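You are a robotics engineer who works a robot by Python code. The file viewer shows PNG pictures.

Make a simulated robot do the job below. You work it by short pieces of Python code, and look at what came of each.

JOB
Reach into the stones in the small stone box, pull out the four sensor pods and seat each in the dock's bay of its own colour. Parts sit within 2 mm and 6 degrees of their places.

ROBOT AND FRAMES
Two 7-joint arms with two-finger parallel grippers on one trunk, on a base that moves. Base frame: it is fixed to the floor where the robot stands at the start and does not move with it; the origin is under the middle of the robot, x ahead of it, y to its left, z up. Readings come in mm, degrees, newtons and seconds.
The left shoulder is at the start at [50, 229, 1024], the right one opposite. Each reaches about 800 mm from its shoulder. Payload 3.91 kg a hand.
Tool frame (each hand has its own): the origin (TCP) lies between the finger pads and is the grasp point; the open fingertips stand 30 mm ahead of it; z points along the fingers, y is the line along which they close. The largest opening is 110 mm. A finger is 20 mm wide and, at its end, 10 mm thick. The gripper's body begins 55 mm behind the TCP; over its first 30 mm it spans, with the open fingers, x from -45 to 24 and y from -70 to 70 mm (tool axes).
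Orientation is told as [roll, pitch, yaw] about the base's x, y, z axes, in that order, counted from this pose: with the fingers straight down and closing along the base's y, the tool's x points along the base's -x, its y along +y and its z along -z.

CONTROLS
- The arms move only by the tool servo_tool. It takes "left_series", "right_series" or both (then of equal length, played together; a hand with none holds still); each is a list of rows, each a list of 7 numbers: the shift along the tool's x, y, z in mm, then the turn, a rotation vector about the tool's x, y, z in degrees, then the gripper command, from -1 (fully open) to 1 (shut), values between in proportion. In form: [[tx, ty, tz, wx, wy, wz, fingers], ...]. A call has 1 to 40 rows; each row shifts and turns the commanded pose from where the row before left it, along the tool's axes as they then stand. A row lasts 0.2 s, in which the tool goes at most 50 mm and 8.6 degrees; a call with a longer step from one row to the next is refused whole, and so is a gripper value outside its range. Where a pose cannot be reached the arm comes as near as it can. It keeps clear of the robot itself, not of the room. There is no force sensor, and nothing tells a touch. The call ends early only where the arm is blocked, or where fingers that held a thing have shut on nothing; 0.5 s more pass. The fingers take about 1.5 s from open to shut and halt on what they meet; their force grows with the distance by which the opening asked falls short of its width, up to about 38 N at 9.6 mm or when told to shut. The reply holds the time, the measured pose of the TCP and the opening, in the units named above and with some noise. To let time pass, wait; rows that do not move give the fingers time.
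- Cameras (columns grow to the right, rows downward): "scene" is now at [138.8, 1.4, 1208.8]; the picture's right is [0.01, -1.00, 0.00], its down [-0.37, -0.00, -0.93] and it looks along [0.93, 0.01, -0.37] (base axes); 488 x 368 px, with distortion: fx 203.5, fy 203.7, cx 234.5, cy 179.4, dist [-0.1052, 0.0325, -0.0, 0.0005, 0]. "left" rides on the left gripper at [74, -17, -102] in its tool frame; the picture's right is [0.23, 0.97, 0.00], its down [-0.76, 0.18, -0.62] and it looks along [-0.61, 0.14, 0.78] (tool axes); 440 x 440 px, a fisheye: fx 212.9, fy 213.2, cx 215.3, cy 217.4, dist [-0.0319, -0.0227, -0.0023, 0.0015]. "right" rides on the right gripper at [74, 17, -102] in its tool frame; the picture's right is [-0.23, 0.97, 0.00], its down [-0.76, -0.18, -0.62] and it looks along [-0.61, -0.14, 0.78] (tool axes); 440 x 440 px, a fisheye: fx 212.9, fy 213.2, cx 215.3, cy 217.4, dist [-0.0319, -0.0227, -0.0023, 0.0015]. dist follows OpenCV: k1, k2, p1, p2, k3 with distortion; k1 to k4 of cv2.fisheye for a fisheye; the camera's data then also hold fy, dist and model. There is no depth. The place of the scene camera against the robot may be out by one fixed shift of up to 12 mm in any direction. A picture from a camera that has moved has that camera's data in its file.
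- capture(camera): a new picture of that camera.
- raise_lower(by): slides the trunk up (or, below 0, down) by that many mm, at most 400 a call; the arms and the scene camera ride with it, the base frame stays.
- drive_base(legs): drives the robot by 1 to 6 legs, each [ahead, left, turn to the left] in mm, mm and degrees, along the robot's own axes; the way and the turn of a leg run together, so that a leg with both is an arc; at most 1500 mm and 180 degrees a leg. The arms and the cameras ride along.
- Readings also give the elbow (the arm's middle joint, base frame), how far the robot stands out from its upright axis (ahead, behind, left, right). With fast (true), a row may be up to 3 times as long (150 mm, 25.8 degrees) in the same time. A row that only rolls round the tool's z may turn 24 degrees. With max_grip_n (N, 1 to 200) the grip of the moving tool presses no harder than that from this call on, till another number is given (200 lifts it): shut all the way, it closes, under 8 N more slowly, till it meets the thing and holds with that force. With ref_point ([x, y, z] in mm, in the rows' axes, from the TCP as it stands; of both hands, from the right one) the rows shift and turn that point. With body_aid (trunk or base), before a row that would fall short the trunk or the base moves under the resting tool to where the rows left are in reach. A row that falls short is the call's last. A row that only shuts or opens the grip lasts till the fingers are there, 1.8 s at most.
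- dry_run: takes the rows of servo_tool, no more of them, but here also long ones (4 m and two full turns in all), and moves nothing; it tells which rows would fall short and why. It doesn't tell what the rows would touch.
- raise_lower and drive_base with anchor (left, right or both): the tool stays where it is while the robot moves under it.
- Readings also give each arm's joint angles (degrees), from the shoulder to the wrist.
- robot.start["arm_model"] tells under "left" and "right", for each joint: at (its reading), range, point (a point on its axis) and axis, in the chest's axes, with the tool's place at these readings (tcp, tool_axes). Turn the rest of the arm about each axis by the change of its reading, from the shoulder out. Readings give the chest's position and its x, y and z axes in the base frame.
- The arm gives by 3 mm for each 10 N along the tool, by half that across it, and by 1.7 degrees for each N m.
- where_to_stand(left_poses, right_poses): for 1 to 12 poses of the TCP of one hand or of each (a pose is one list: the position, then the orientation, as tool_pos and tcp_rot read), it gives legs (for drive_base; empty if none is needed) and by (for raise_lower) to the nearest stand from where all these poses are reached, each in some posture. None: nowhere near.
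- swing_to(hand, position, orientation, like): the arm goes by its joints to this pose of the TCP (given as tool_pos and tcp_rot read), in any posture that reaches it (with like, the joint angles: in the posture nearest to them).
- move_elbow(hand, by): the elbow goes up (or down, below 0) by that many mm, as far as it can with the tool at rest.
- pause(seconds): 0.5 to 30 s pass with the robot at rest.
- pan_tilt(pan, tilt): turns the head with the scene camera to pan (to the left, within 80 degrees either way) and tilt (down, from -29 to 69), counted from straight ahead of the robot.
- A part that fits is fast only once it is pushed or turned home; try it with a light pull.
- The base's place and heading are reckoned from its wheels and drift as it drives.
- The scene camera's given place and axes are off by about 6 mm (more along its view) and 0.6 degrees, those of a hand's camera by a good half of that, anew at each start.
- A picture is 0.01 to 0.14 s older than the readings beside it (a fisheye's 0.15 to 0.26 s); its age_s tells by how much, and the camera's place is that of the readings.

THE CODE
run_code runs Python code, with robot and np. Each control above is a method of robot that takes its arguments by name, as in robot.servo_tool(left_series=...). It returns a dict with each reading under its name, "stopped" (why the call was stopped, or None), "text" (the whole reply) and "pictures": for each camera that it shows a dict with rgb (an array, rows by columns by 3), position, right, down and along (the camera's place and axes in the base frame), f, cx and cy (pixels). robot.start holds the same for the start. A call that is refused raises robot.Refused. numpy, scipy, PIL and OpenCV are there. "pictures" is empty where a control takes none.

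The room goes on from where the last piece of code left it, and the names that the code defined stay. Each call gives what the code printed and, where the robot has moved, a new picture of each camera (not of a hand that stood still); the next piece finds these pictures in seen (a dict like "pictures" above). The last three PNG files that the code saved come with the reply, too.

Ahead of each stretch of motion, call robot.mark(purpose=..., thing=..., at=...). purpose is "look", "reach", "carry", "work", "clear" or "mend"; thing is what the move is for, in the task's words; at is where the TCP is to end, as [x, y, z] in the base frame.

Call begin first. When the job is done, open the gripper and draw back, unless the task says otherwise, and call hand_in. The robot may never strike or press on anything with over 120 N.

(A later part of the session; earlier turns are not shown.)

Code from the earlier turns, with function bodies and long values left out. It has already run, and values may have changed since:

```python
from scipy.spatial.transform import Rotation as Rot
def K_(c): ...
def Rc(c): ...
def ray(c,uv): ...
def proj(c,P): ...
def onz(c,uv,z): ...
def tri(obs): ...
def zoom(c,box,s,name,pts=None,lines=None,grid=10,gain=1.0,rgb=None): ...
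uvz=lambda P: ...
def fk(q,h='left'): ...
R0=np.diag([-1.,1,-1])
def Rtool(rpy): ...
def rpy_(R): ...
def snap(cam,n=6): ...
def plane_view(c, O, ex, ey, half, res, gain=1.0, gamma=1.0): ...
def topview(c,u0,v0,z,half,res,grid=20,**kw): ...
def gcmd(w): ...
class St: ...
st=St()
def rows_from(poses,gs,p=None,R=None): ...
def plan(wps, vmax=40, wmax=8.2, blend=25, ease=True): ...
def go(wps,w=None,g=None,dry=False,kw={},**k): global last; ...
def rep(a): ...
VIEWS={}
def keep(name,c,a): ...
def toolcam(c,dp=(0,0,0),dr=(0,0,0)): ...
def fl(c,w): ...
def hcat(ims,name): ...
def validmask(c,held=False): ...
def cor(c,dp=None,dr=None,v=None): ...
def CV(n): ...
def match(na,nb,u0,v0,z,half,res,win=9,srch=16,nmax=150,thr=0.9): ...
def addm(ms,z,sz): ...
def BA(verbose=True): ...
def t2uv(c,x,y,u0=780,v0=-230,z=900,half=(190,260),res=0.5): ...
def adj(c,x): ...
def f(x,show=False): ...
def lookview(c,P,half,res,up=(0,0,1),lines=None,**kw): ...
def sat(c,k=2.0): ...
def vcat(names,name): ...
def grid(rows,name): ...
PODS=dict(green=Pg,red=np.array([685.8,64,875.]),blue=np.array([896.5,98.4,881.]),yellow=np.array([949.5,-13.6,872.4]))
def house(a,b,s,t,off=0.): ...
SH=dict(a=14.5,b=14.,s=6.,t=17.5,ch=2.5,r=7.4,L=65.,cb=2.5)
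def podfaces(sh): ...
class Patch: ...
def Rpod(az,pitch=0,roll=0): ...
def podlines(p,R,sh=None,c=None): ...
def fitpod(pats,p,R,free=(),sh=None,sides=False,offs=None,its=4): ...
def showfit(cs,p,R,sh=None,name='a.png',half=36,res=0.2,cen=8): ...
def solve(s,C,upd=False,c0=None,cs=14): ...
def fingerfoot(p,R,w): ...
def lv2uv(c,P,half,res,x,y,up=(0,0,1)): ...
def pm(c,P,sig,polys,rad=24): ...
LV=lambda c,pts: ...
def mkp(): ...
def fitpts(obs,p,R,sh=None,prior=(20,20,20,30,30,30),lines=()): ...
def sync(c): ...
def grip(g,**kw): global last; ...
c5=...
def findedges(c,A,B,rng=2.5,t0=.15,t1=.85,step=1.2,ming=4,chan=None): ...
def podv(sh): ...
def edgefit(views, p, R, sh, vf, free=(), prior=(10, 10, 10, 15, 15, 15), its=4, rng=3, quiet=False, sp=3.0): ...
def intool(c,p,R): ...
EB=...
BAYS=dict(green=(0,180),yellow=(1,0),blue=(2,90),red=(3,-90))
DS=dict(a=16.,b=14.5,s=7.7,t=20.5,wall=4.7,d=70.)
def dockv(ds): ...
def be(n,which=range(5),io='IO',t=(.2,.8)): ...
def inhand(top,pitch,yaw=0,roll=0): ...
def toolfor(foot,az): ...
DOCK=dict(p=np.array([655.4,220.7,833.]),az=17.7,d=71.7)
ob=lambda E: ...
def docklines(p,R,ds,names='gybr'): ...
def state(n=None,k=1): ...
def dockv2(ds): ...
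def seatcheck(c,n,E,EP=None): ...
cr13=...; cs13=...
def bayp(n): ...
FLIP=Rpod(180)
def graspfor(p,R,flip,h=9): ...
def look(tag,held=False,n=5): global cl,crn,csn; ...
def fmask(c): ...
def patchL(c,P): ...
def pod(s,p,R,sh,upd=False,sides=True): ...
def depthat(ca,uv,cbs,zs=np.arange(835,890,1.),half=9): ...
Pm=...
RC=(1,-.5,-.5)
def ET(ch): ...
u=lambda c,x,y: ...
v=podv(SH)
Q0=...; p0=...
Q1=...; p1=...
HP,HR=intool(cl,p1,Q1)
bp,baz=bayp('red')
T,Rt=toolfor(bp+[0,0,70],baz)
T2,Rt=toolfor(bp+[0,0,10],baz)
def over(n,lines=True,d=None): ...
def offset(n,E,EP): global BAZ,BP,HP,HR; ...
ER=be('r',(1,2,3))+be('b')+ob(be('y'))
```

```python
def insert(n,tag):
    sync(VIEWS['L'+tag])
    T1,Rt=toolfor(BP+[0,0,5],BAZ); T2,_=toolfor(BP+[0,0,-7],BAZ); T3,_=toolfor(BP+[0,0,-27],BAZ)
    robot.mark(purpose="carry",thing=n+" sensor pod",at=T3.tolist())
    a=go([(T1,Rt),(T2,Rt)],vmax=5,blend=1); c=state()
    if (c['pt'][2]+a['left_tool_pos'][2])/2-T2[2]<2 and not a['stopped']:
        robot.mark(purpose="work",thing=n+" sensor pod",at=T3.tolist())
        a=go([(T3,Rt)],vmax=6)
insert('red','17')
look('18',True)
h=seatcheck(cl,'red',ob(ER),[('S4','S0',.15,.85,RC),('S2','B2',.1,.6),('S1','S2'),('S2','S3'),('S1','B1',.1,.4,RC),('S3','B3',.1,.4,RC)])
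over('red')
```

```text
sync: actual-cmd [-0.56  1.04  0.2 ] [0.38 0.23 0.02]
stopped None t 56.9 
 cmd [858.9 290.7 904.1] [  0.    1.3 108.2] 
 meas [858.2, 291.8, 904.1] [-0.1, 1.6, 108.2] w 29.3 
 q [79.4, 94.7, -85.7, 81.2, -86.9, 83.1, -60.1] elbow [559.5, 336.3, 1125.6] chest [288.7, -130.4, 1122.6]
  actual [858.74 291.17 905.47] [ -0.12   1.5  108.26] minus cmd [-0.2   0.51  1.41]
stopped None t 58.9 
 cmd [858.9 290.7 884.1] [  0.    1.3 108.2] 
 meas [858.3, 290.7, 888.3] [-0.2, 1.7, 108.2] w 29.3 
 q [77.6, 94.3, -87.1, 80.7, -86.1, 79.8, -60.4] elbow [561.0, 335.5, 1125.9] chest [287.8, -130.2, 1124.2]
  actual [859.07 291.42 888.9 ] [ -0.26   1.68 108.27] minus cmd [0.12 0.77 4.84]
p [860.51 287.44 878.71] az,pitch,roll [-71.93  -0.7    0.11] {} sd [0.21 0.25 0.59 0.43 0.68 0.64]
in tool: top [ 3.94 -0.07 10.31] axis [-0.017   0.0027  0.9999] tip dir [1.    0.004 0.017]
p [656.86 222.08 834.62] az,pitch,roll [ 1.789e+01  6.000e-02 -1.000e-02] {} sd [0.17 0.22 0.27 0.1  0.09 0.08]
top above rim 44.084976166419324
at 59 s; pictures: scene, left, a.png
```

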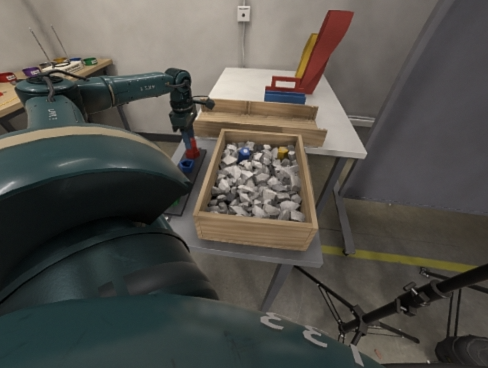

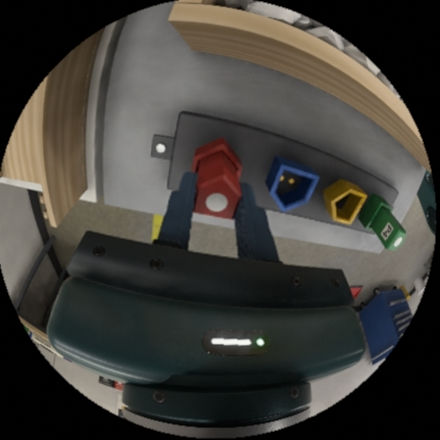

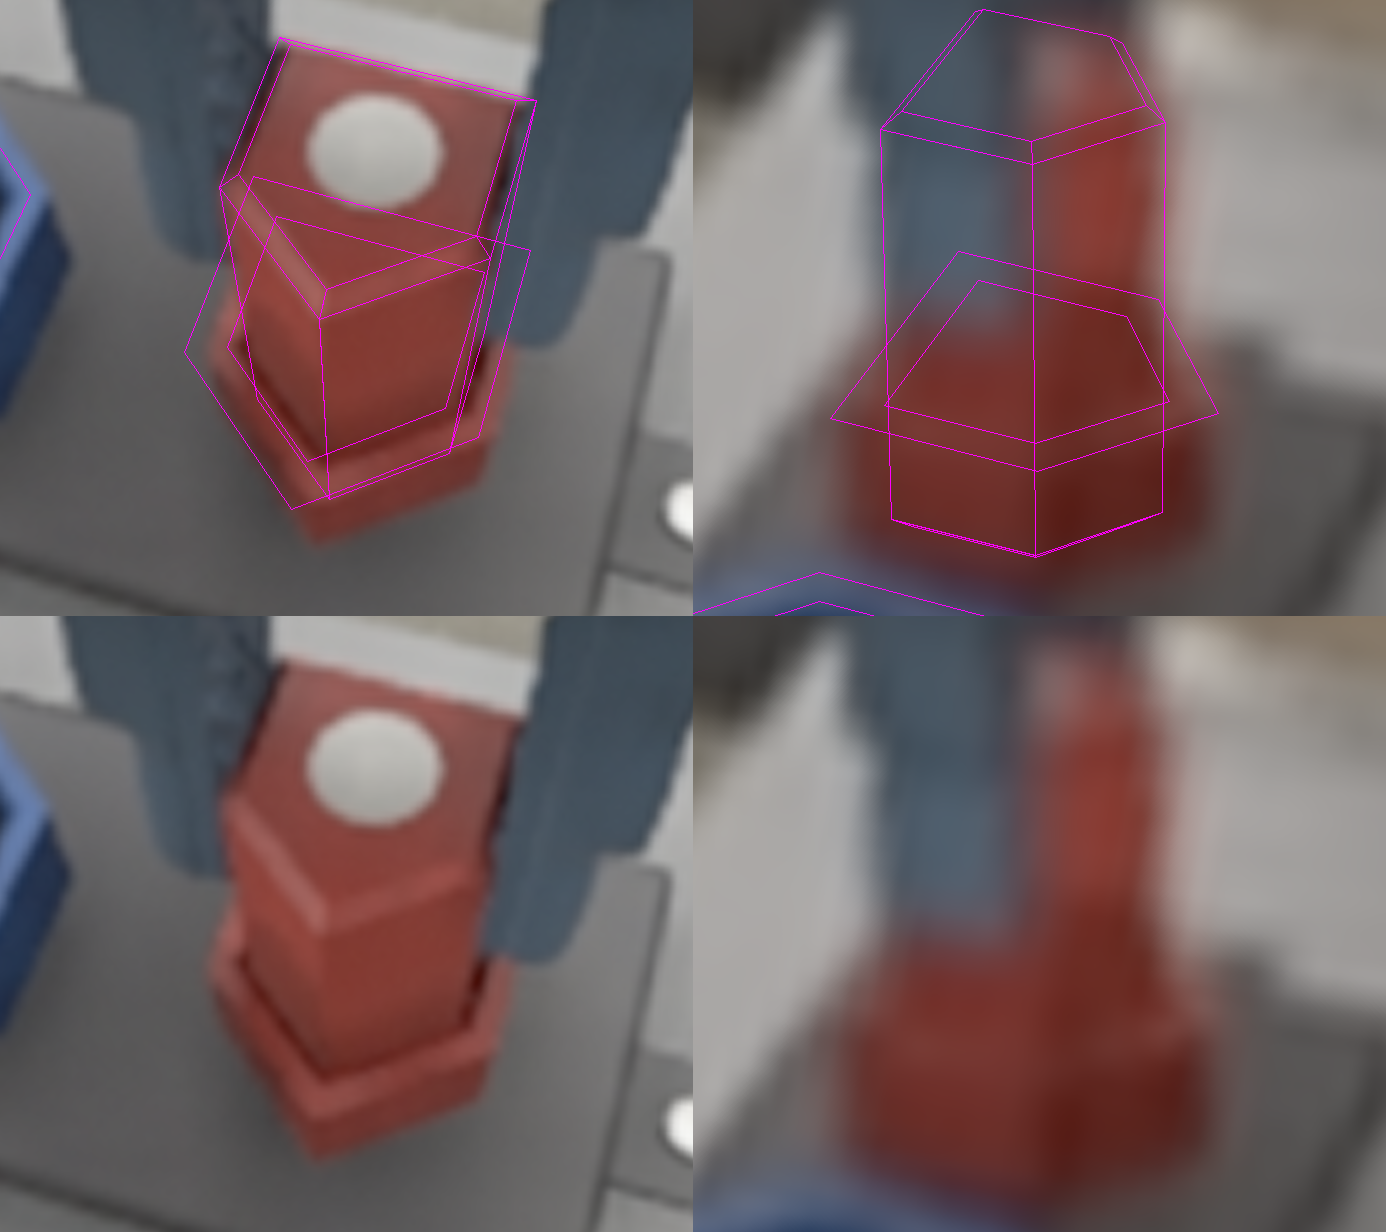

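```python
c16=CV('L16')
grid([[lookview(sat(c,1.3),P-[0,0,8],36,0.2,gain=1.1,gamma=0.7) for c in (c16,c5,csn,crn)] for P in (PODS['blue'],PODS['yellow'])],'c.png')
Pb,e=tri([(c,lv2uv(c,PODS['blue']-[0,0,8],36,.2,*xy)) for c,xy in ((c5,(158,213)),(cs13,(178,200)),(cr13,(172,182)))]); print(Pb,e)
Py,e=tri([(c,lv2uv(c,PODS['yellow']-[0,0,8],36,.2,*xy)) for c,xy in ((c5,(170,147)),(cs13,(170,130)),(cr13,(188,125)))]); print(Py,e)
cs=[c5,csn,crn]
pb,Rb,_,of=fitpod([Patch(c,Pb,26,sig=sg) for c,sg in zip(cs,(.9,.6,.8))],Pb,Rpod(120),offs=[.4,1,1.5],sides=20); print(of.round(1))
showfit(cs,pb,Rb)
py,Ry,_,of=fitpod([Patch(c,Py,26,sig=sg) for c,sg in zip(cs,(.9,.6,.8))],Py,Rpod(140),offs=[.4,1,1.5],sides=20); print(of.round(1))
showfit(cs,py,Ry,name='b.png')
```

```text
[887.32236132  94.16455801 876.13858967] [array([-1.4,  0.8]), array([ 0.3, -0.1]), array([-0.4, -1. ])]
[954.0766188  -11.00721544 872.21535174] [array([-1.5,  0.6]), array([0. , 0.2]), array([-0.2, -0.6])]
p [882.6  93.8 877. ] az,pitch,roll [123.2  -3.7 -13.3] {} sd [0.9 0.8 1.1 1.  0.9 1. ] cost 129.9
[[-0.1 -0.3 -0.3]
 [ 0.   1.3  1. ]
 [ 0.6  0.9  1.6]]
p [946.2 -11.  874.5] az,pitch,roll [147.5  -1.3   2.5] {} sd [1.6 0.6 1.5 0.7 0.8 0.8] cost 248.1
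[[-0.1 -0.2 -0.2]
 [ 0.4  0.8  0.8]
 [ 0.2  0.6  0.8]]
at 59 s; pictures: c.png, a.png, b.png
```

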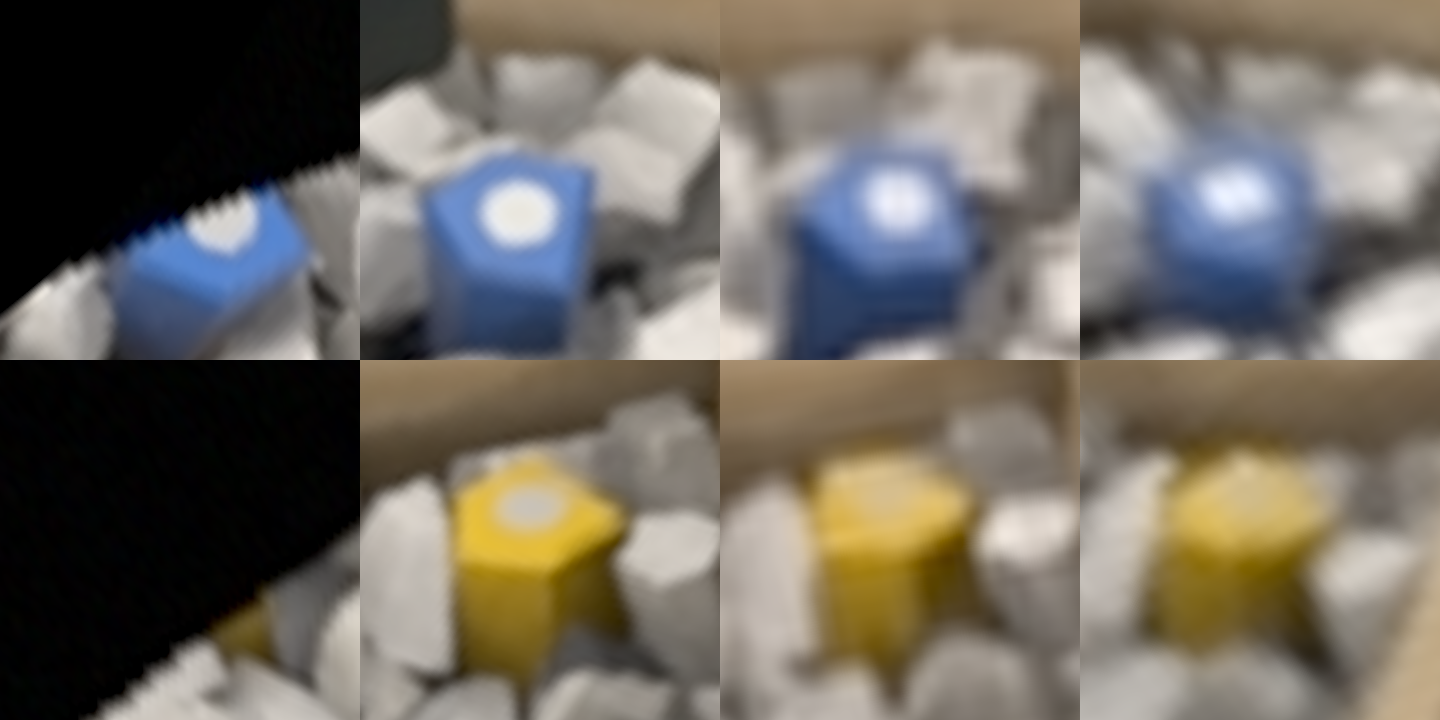

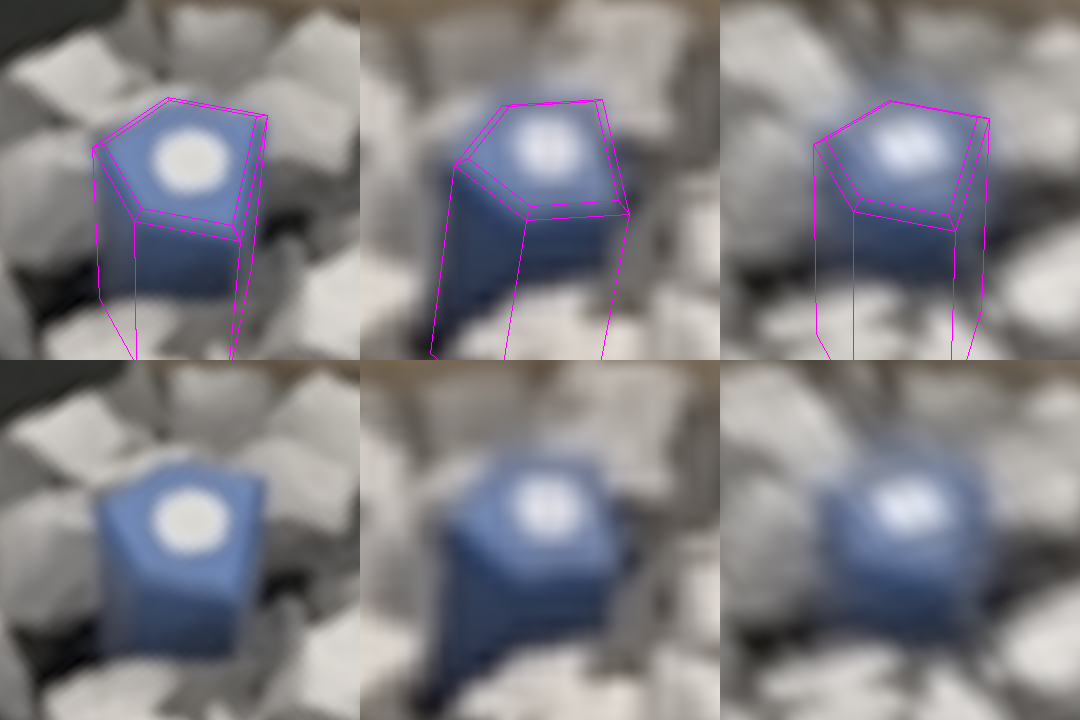

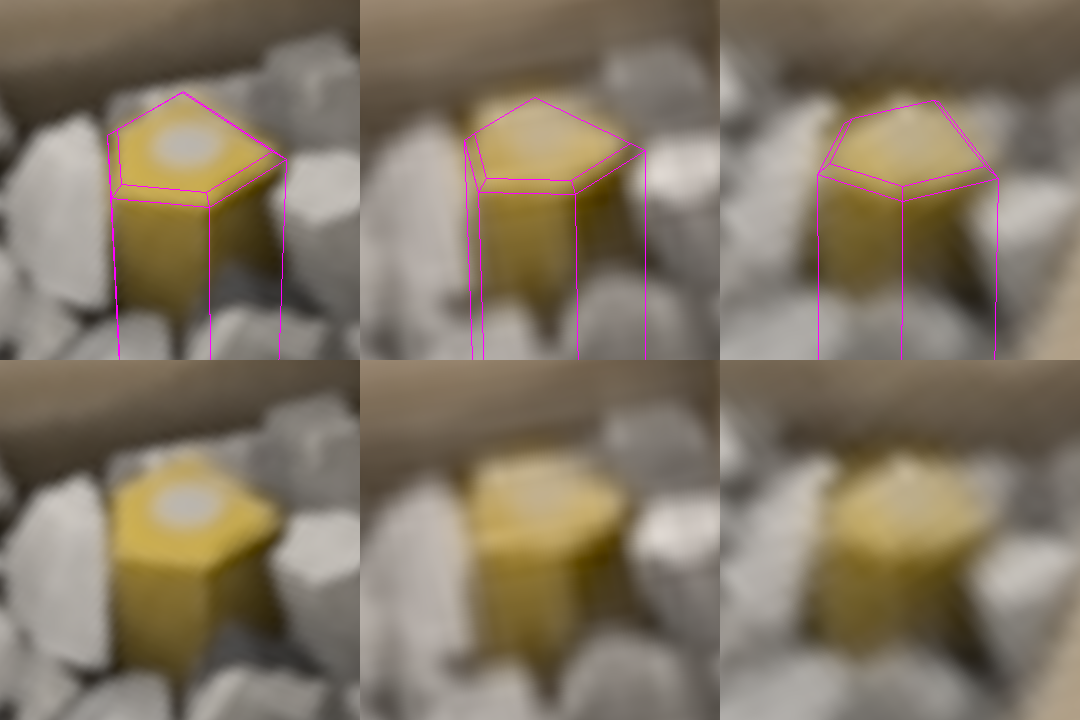

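```python
G,Rt=graspfor(pb,Rb,False,10); pre=G+Rb[:,2]*44
robot.mark(purpose="clear",thing="red sensor pod",at=(st.p+[0,0,80]).tolist())
a=grip(gcmd(43))
wps=[(np.r_[st.p[:2],972],st.R),(np.r_[pre[:2]+[-4,5],972],Rt),(pre,Rt)]
robot.mark(purpose="reach",thing="blue sensor pod",at=pre.tolist())
a=go(wps,blend=30,vmax=35)
look('19')
pb2,Rb2,_,of=fitpod([patchL(cl,pb),Patch(c5,pb,26,sig=.9)],pb,Rb,offs=[.01,1.5],sides=20); print(of.round(1))
G,Rt=graspfor(pb2,Rb2,False,10)
hcat([lookview(cl,pb2,45,0.13,gamma=.65,lines=podlines(pb2,Rb2,None,cl)+fingerfoot(G,Rt,42)+fingerfoot(G+Rb2[:,2]*20,Rt,42)),lookview(cl,pb2,45,0.13,gamma=.65)],'a.png')
```

```text
stopped None t 59.6 
 cmd [858.9 290.7 884.1] [  0.    1.3 108.2] 
 meas [857.6, 291.3, 885.0] [-0.2, 1.6, 108.2] w 43.1 
 q [77.3, 94.3, -87.5, 80.8, -86.0, 79.1, -60.3] elbow [559.0, 336.2, 1124.3] chest [288.2, -130.0, 1123.9]
stopped None t 62.3 
 cmd [876.3  80.8 929.2] [-13.3  -3.7 123.2] 
 meas [876.3, 82.2, 928.4] [-13.4, -3.5, 123.3] w 43.1 
 q [84.4, 74.4, -85.4, 102.1, -105.2, 92.1, -4.3] elbow [649.3, 275.9, 1116.6] chest [288.1, -129.5, 1124.9]
  actual [876.83  82.32 929.66] [-13.45  -3.34 123.36] minus cmd [0.56 1.48 0.43]
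p [883.7  97.6 877.3] az,pitch,roll [121.9  -3.5 -14.2] {} sd [0.1 0.2 0.4 0.4 0.5 0.4] cost 232.5
[[-0.   0.   0. ]
 [ 0.1 -2.8 -2.1]]
at 63 s; pictures: scene, left, a.png
```

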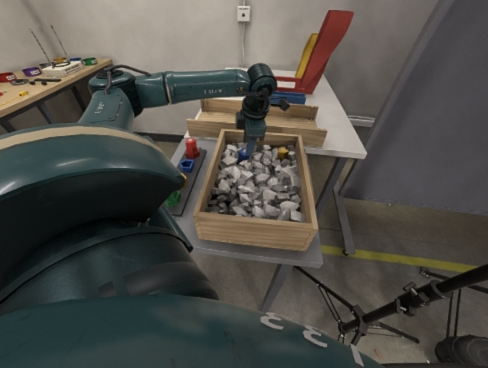

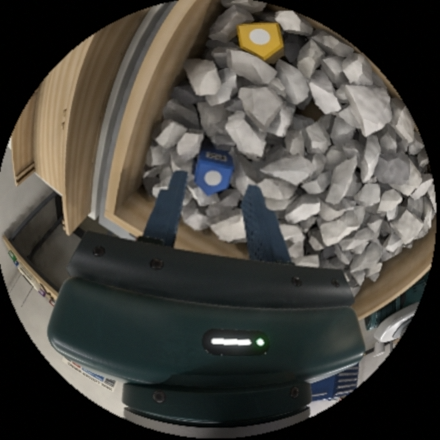

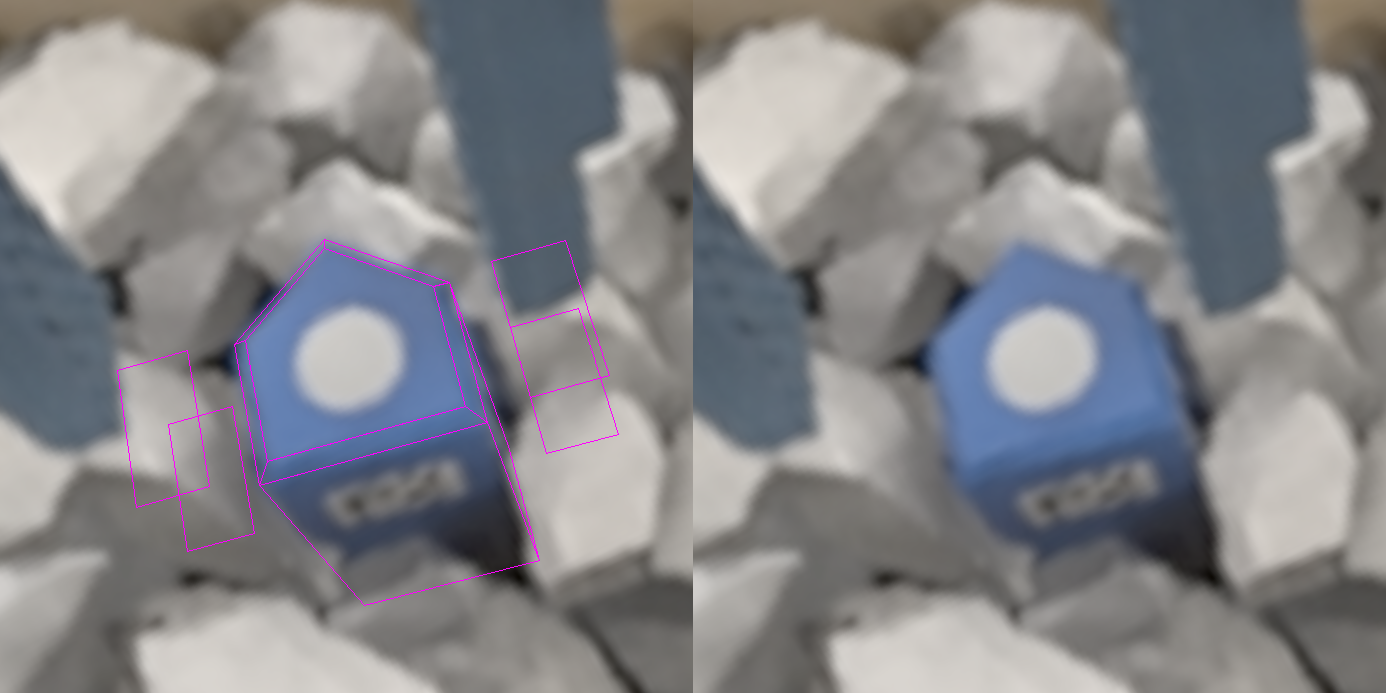

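```python
c19=cl
pb3=onz(cl,proj(cl,pb2),878.5)
G,Rt=graspfor(pb3,Rb2,False,10); sync(VIEWS['L19'])
robot.mark(purpose="reach",thing="blue sensor pod",at=G.tolist())
a=go([(G+Rb2[:,2]*26,Rt),(G,Rt)],vmax=9,blend=6)
look('20')
hcat([lookview(c,pb3,45,0.13,gamma=.65) for c in (cl,crn)],'a.png')
```

```text
sync: actual-cmd [0.56 1.48 0.43] [-0.18 -0.34  0.16]
stopped None t 64.5 
 cmd [884.3  91.7 887.9] [-14.2  -3.5 121.9] 
 meas [883.4, 90.4, 892.8] [-14.1, -3.4, 121.7] w 42.7 
 q [80.2, 74.6, -87.0, 100.3, -108.1, 85.8, -6.2] elbow [649.6, 277.0, 1107.8] chest [287.0, -131.0, 1125.2]
  actual [884.19  89.32 892.89] [-14.    -3.36 121.72] minus cmd [-0.12 -2.37  4.96]
at 70 s; pictures: scene, left, a.png
```

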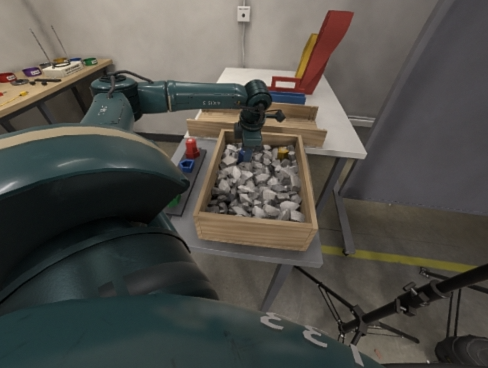

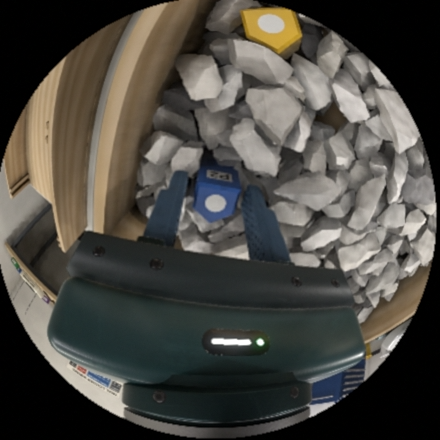

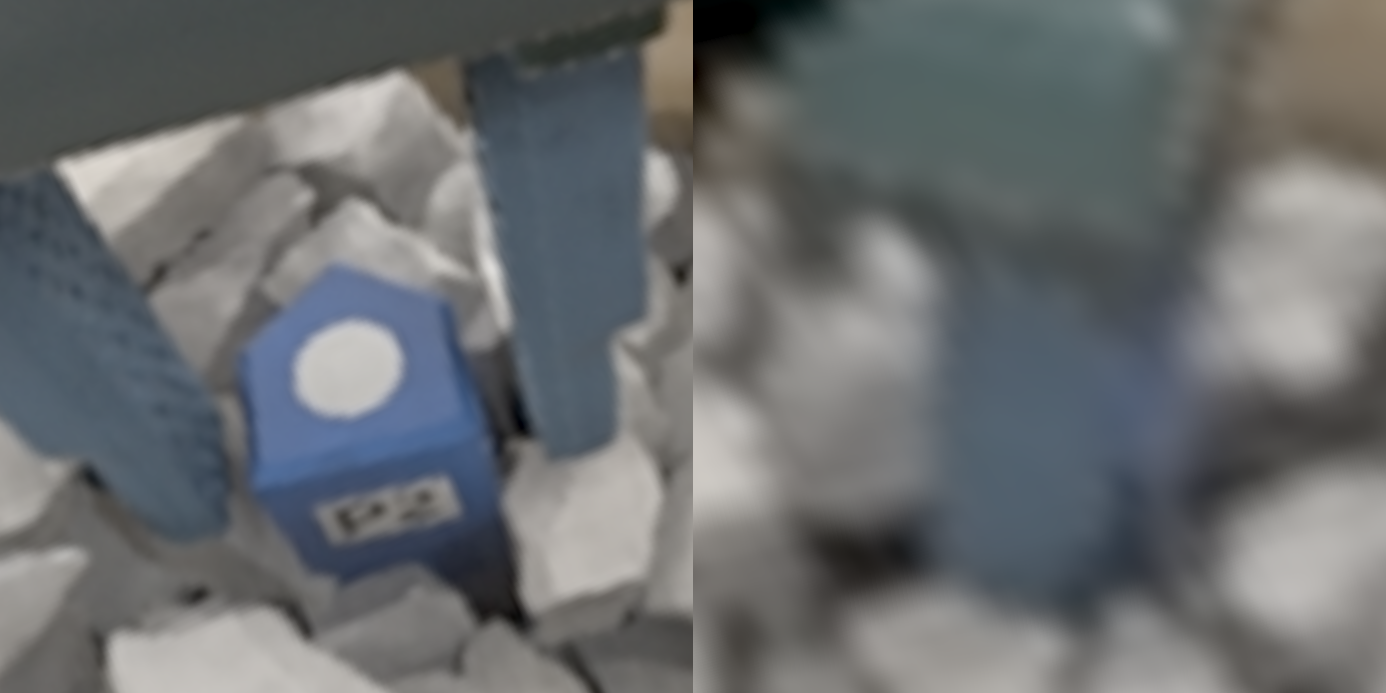

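```python
robot.mark(purpose="reach",thing="blue sensor pod",at=G.tolist())
a=grip(1.0)
if 28<a['left_gripper_width']<31:
    up=G+[-12,-6,116]
    robot.mark(purpose="work",thing="blue sensor pod",at=up.tolist())
    a=go([(G+Rb2[:,2]*58,Rt),(up,Rtool([0,0,118]))],vmax=15,blend=15)
    look('21',True)
else: look('21')
Pm=cl['pt']+cl['Rt']@[0,0,35]
hcat([lookview(c,Pm,(40,55),0.16,gamma=.7) for c in (cl,csn,crn)],'a.png')
```

```text
stopped None t 71.5 
 cmd [884.3  91.7 887.9] [-14.2  -3.5 121.9] 
 meas [883.2, 89.5, 891.1] [-14.1, -3.5, 121.7] w 29.4 
 q [80.1, 74.6, -87.1, 100.4, -108.2, 85.8, -6.1] elbow [649.1, 278.0, 1106.9] chest [287.1, -130.9, 1125.1]
stopped None t 74.4 
 cmd [ 872.3   85.7 1003.9] [  0.   0. 118.] 
 meas [871.4, 83.7, 1005.6] [-0.1, -0.2, 117.8] w 29.2 
 q [92.6, 74.6, -80.5, 93.9, -88.7, 102.0, -17.3] elbow [646.7, 276.3, 1133.4] chest [288.2, -130.0, 1124.0]
  actual [ 871.67   85.01 1004.29] [ -0.16  -0.18 117.92] minus cmd [-0.65 -0.68  0.35]
at 75 s; pictures: scene, left, a.png
```

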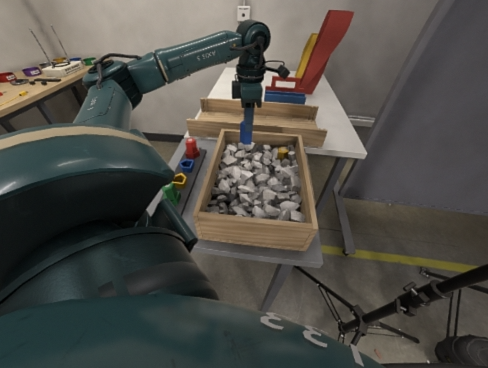

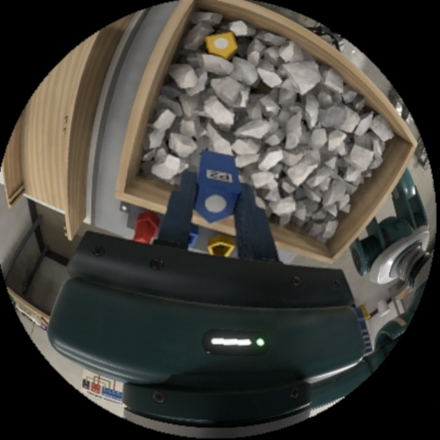

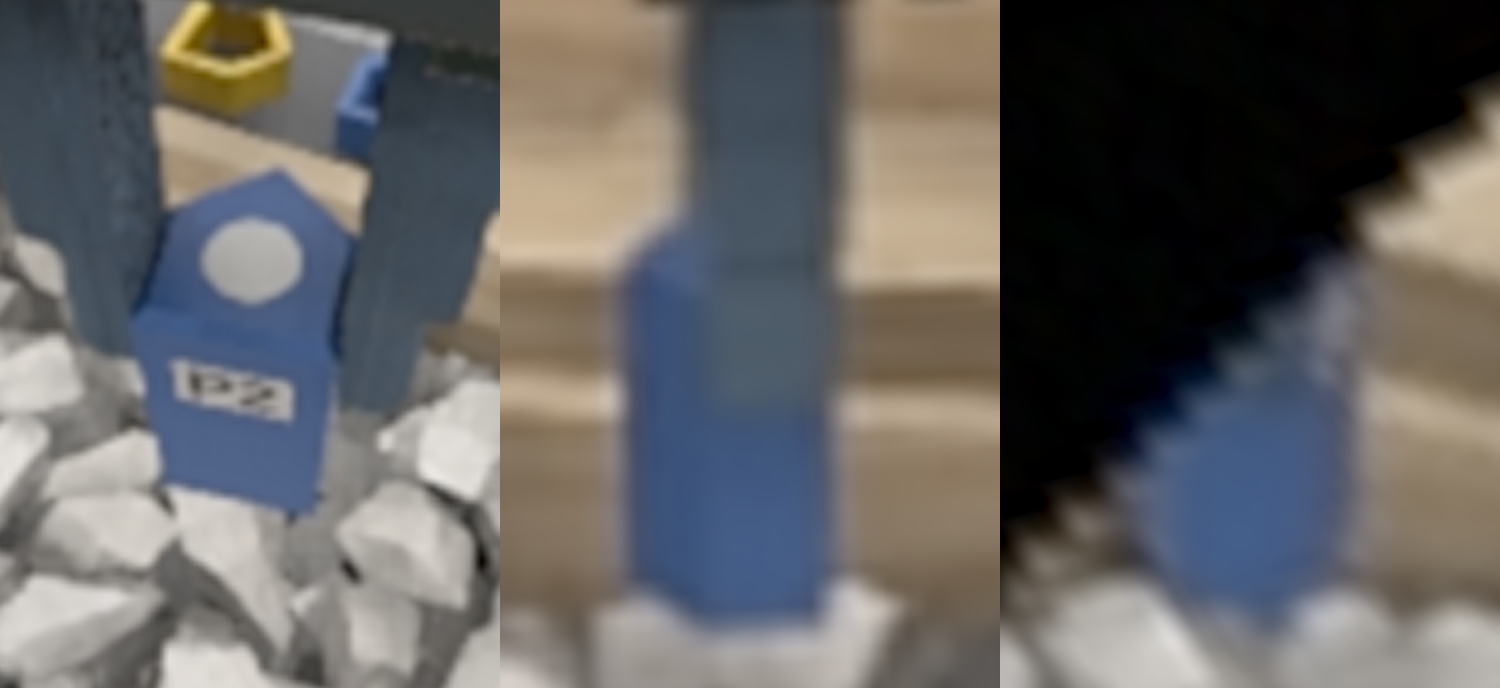

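```python
c21=cl
BC=(-.8,0,.8)
u=lambda c,x,y: lv2uv(c,Pm,(40,55),.16,x,y); v=podv(SH)
p0,Q0=fitpts([(cl,v['S4'],u(cl,133,320),.5),(cl,v['S0'],u(cl,335,362),.5),(cl,v['B4'],u(cl,162,483),.5),(cl,v['B0'],u(cl,313,514),.5),(cl,v['S2'],u(cl,282,167),.5),(cl,(-1.9,0,0),u(cl,252,260),.5)],cl['pt']-[0,0,13],cl['Rt']@R0)
p1,Q1,_,of=edgefit([(cl,EB,.01)],p0,Q0,SH,podv,rng=2); intool(cl,p1,Q1)
p1,Q1,_,of=edgefit([(cl,EB,.01),(csn,[('S2','B2',.1,.9),('S4','B4',.45,.85),('B3','B4',.2,.8),('B2','B3',.2,.8)],1.5)],p0,Q0,SH,podv,rng=2); HP,HR=intool(cl,p1,Q1)
showfit([cl,csn],p1,Q1,SH,half=(38,45),res=.15,cen=28,name='b.png')
DOCK['p']=np.array([656.4,221.6,834.6])
bp,baz=bayp('blue'); T,Rt=toolfor(bp+[0,0,85],baz); T2,Rt=toolfor(bp+[0,0,10],baz); print(T2,rpy_(Rt))
if abs(rpy_(Rt)[:2]).max()<4 and 9<HP[2]<18:
    sync(VIEWS['L21'])
    robot.mark(purpose="carry",thing="blue sensor pod",at=T2.tolist())
    a=go([([830,180,1014],Rtool([0,0,112])),(T,Rt),(T2,Rt)],blend=40,vmax=35)
    look('22',True)
    EBl=be('b',(4,0))+ob(be('y'))+ob(be('r',(1,2)))
    offset('blue',EBl,EB)
```

```text
p [868.2  90.5 986.4] [118.1   0.3   0. ] sd [0.5 0.6 1.2 0.4 0.4 0.6] res [ 0.6 -0.  -0.4  0.2 -0.6  0.4  0.5 -0.4  0.4 -0.2 -0.5  0. ]
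p [869.25  88.92 988.83] az,pitch,roll [117.42  -0.19  -0.81] {} sd [0.25 0.23 0.46 0.38 0.21 0.52]
   0:S4-B4 -0.02/0.31 0:S0-B0 0.10/0.41 0:B4-B0 0.01/0.26 0:S1-S2 0.09/0.19 0:S2-S3 -0.00/0.10 0:T4-T0 0.09/0.19 0:L0-L1 -0.09/0.21 0:L1-L2 -0.10/0.17 0:L2-L3 -0.05/0.53 0:L3-L0 -0.01/0.09 
   offs [[0.0, -0.0, 0.0]]
in tool: top [-4.54  0.35 15.47] axis [-1.000e-04 -1.130e-02  9.999e-01] tip dir [-1.    -0.009 -0.   ]
p [869.21  88.95 988.77] az,pitch,roll [117.55  -0.15  -0.79] {} sd [0.25 0.22 0.44 0.38 0.21 0.51]
   0:S4-B4 -0.00/0.30 0:S0-B0 0.11/0.41 0:B4-B0 0.00/0.23 0:S1-S2 0.09/0.19 0:S2-S3 -0.00/0.10 0:T4-T0 0.10/0.20 0:L0-L1 -0.10/0.21 0:L1-L2 -0.10/0.17 0:L2-L3 -0.05/0.53 0:L3-L0 -0.00/0.12 1:S2-B2 0.01/0.03 1:S4-B4 -0.09/0.08 1:B3-B4 0.09/0.05 1:B2-B3 -0.00/0.10 
   offs [[-0.0, 0.0, 0.0], [0.1, -1.9, -0.8]]
in tool: top [-4.58  0.37 15.53] axis [ 6.000e-04 -1.090e-02  9.999e-01] tip dir [-1.    -0.007  0.001]
[794.12111411 260.99937412 926.01309471] [ 6.24668296e-01 -3.44707041e-02  1.08173135e+02]
sync: actual-cmd [-0.65 -0.68  0.35] [ 0.24 -0.06 -0.08]
stopped None t 77.0 
 cmd [794.1 261.  926. ] [  0.6  -0.  108.2] 
 meas [794.4, 260.8, 924.3] [1.3, -0.1, 108.1] w 29.2 
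 q [88.3, 104.0, -90.4, 100.4, -89.3, 88.9, -50.1] elbow [510.5, 356.2, 1126.5] chest [288.1, -130.0, 1123.9]
  actual [794.97 261.56 924.11] [ 1.1200e+00 -4.0000e-02  1.0817e+02] minus cmd [ 0.85  0.57 -1.9 ]
p [655.92 222.29 833.04] az,pitch,roll [17.85 -0.   -0.03] {} sd [0.15 0.23 0.38 0.15 0.14 0.09]
   0:bI4-bI0 1.31/0.20 0:bI0-bI1 -0.53/0.74 0:bO4-bO0 -0.20/0.14 0:bO0-bO1 -0.08/0.27 0:yO0-yO1 -0.10/0.14 0:yO1-yO2 0.11/0.10 0:yO2-yO3 0.11/0.08 0:yO3-yO4 -0.20/0.11 0:yO4-yO0 0.09/0.12 0:rO1-rO2 -0.02/0.12 0:rO2-rO3 0.11/0.13 
   offs [[-0.0, 0.0, -0.0]]
p [792.99 265.44 909.02] az,pitch,roll [108.08   0.11   0.22] {} sd [0.18 0.18 0.32 0.28 0.18 0.36]
   0:S4-B4 0.00/0.22 0:S0-B0 -0.69/0.54 0:B4-B0 0.10/0.13 0:S1-S2 0.10/0.13 0:S2-S3 0.10/0.11 0:T4-T0 0.30/0.26 0:L0-L1 0.10/0.18 0:L1-L2 0.00/0.16 0:L2-L3 -0.15/0.54 0:L3-L0 -0.11/0.08 
   offs [[0.0, -0.0, 0.0]]
in tool: top [-4.28  0.38 15.1 ] axis [ 0.0027 -0.0158  0.9999] tip dir [-1.    -0.002  0.003]
bay [791.66 265.99 833.04] 107.85 foot in bay frame [-1.07 -0.84 10.09]
at 77 s; pictures: scene, left, b.png, a.png
```

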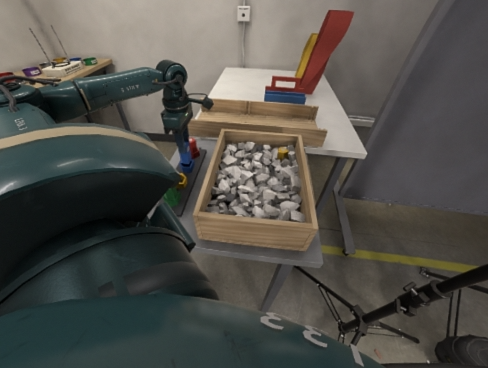

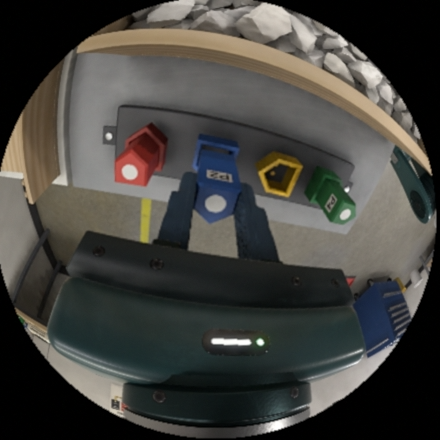

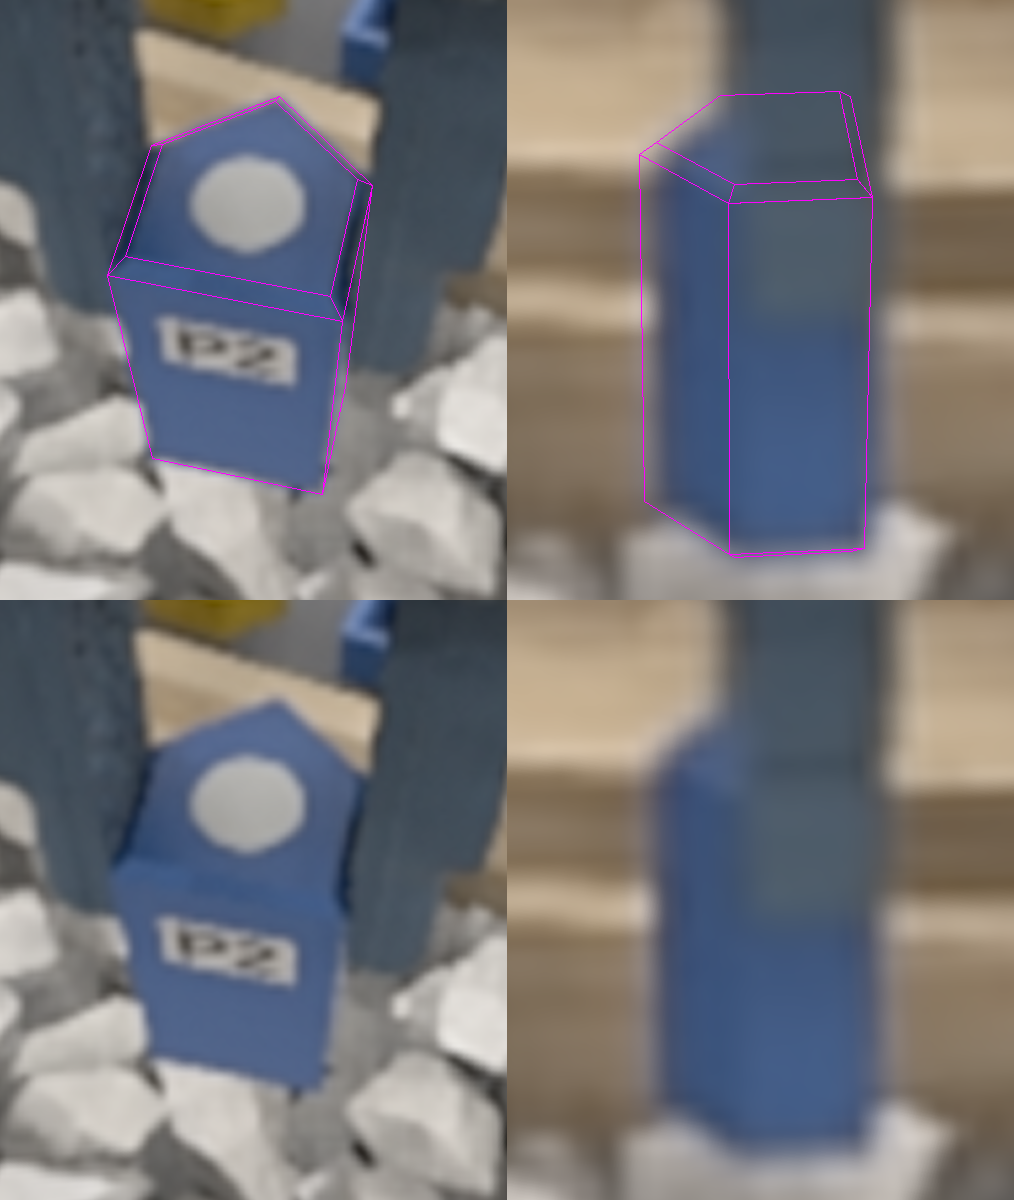

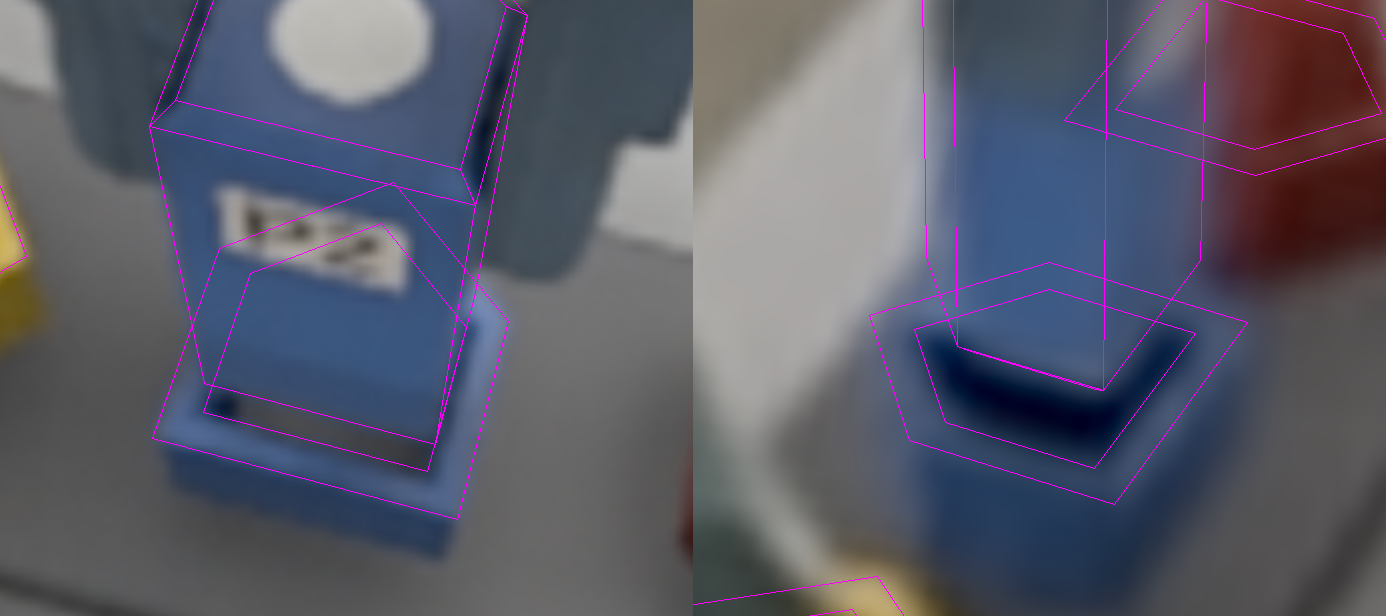

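```python
HP,HR=inhand([-4.3,0.1,15.1],0.12,-0.2,-0.4)
insert('blue','22')
look('23',True)
h=seatcheck(cl,'blue',ob(EBl))
over('blue')
cs=[c19,c21,csn]
py2,Ry2,_,of=fitpod([Patch(c,py,26,sig=sg) for c,sg in zip(cs,(.9,.9,.6))],py,Ry,offs=[.7,.7,1.5],sides=20); print(of.round(1),uvz(py2))
showfit(cs,py2,Ry2,name='b.png',half=60,res=.25)
```

```text
sync: actual-cmd [ 0.85  0.57 -1.9 ] [-0.15  0.48 -0.  ]
stopped None t 78.6 
 cmd [793.2 261.9 907. ] [ 4.00e-01 -1.00e-01  1.08e+02] 
 meas [792.9, 261.2, 907.3] [0.0, -0.2, 108.2] w 29.2 
 q [86.9, 104.6, -92.4, 101.6, -90.4, 84.7, -49.5] elbow [510.3, 356.6, 1128.6] chest [288.2, -130.0, 1123.9]
  actual [793.66 261.38 907.87] [  0.16  -0.17 108.23] minus cmd [ 0.46 -0.56  0.85]
stopped None t 79.9 
 cmd [793.2 261.9 887. ] [ 4.00e-01 -1.00e-01  1.08e+02] 
 meas [791.5, 262.0, 891.3] [-0.1, -0.2, 108.2] w 29.2 
 q [85.4, 104.2, -94.2, 101.1, -90.7, 81.5, -49.5] elbow [508.8, 355.7, 1126.8] chest [287.1, -131.2, 1123.9]
  actual [791.72 261.73 893.33] [-5.0000e-02 -1.9000e-01  1.0821e+02] minus cmd [-1.48 -0.21  6.31]
p [789.94 265.71 878.19] az,pitch,roll [107.88  -0.21  -1.49] {} sd [0.23 0.25 0.46 0.55 0.5  0.59]
in tool: top [-4.29  0.46 15.15] axis [-3.000e-04 -2.510e-02  9.997e-01] tip dir [-1.    -0.006 -0.   ]
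p [654.59 222.55 834.44] az,pitch,roll [17.89 -0.02 -0.02] {} sd [0.14 0.21 0.29 0.1  0.1  0.08]
top above rim 43.75170299132003
p [944.7  -8.5 879.8] az,pitch,roll [144.6   1.    5.7] {} sd [0.5 0.5 0.6 0.2 0.5 0.2] cost 369.9
[[ 0.2  0.4 -0.1]
 [ 0.3 -0.   0.7]
 [-1.9 -2.  -2.8]] [ 890. -316.  880.]
at 80 s; pictures: scene, left, a.png, b.png
```

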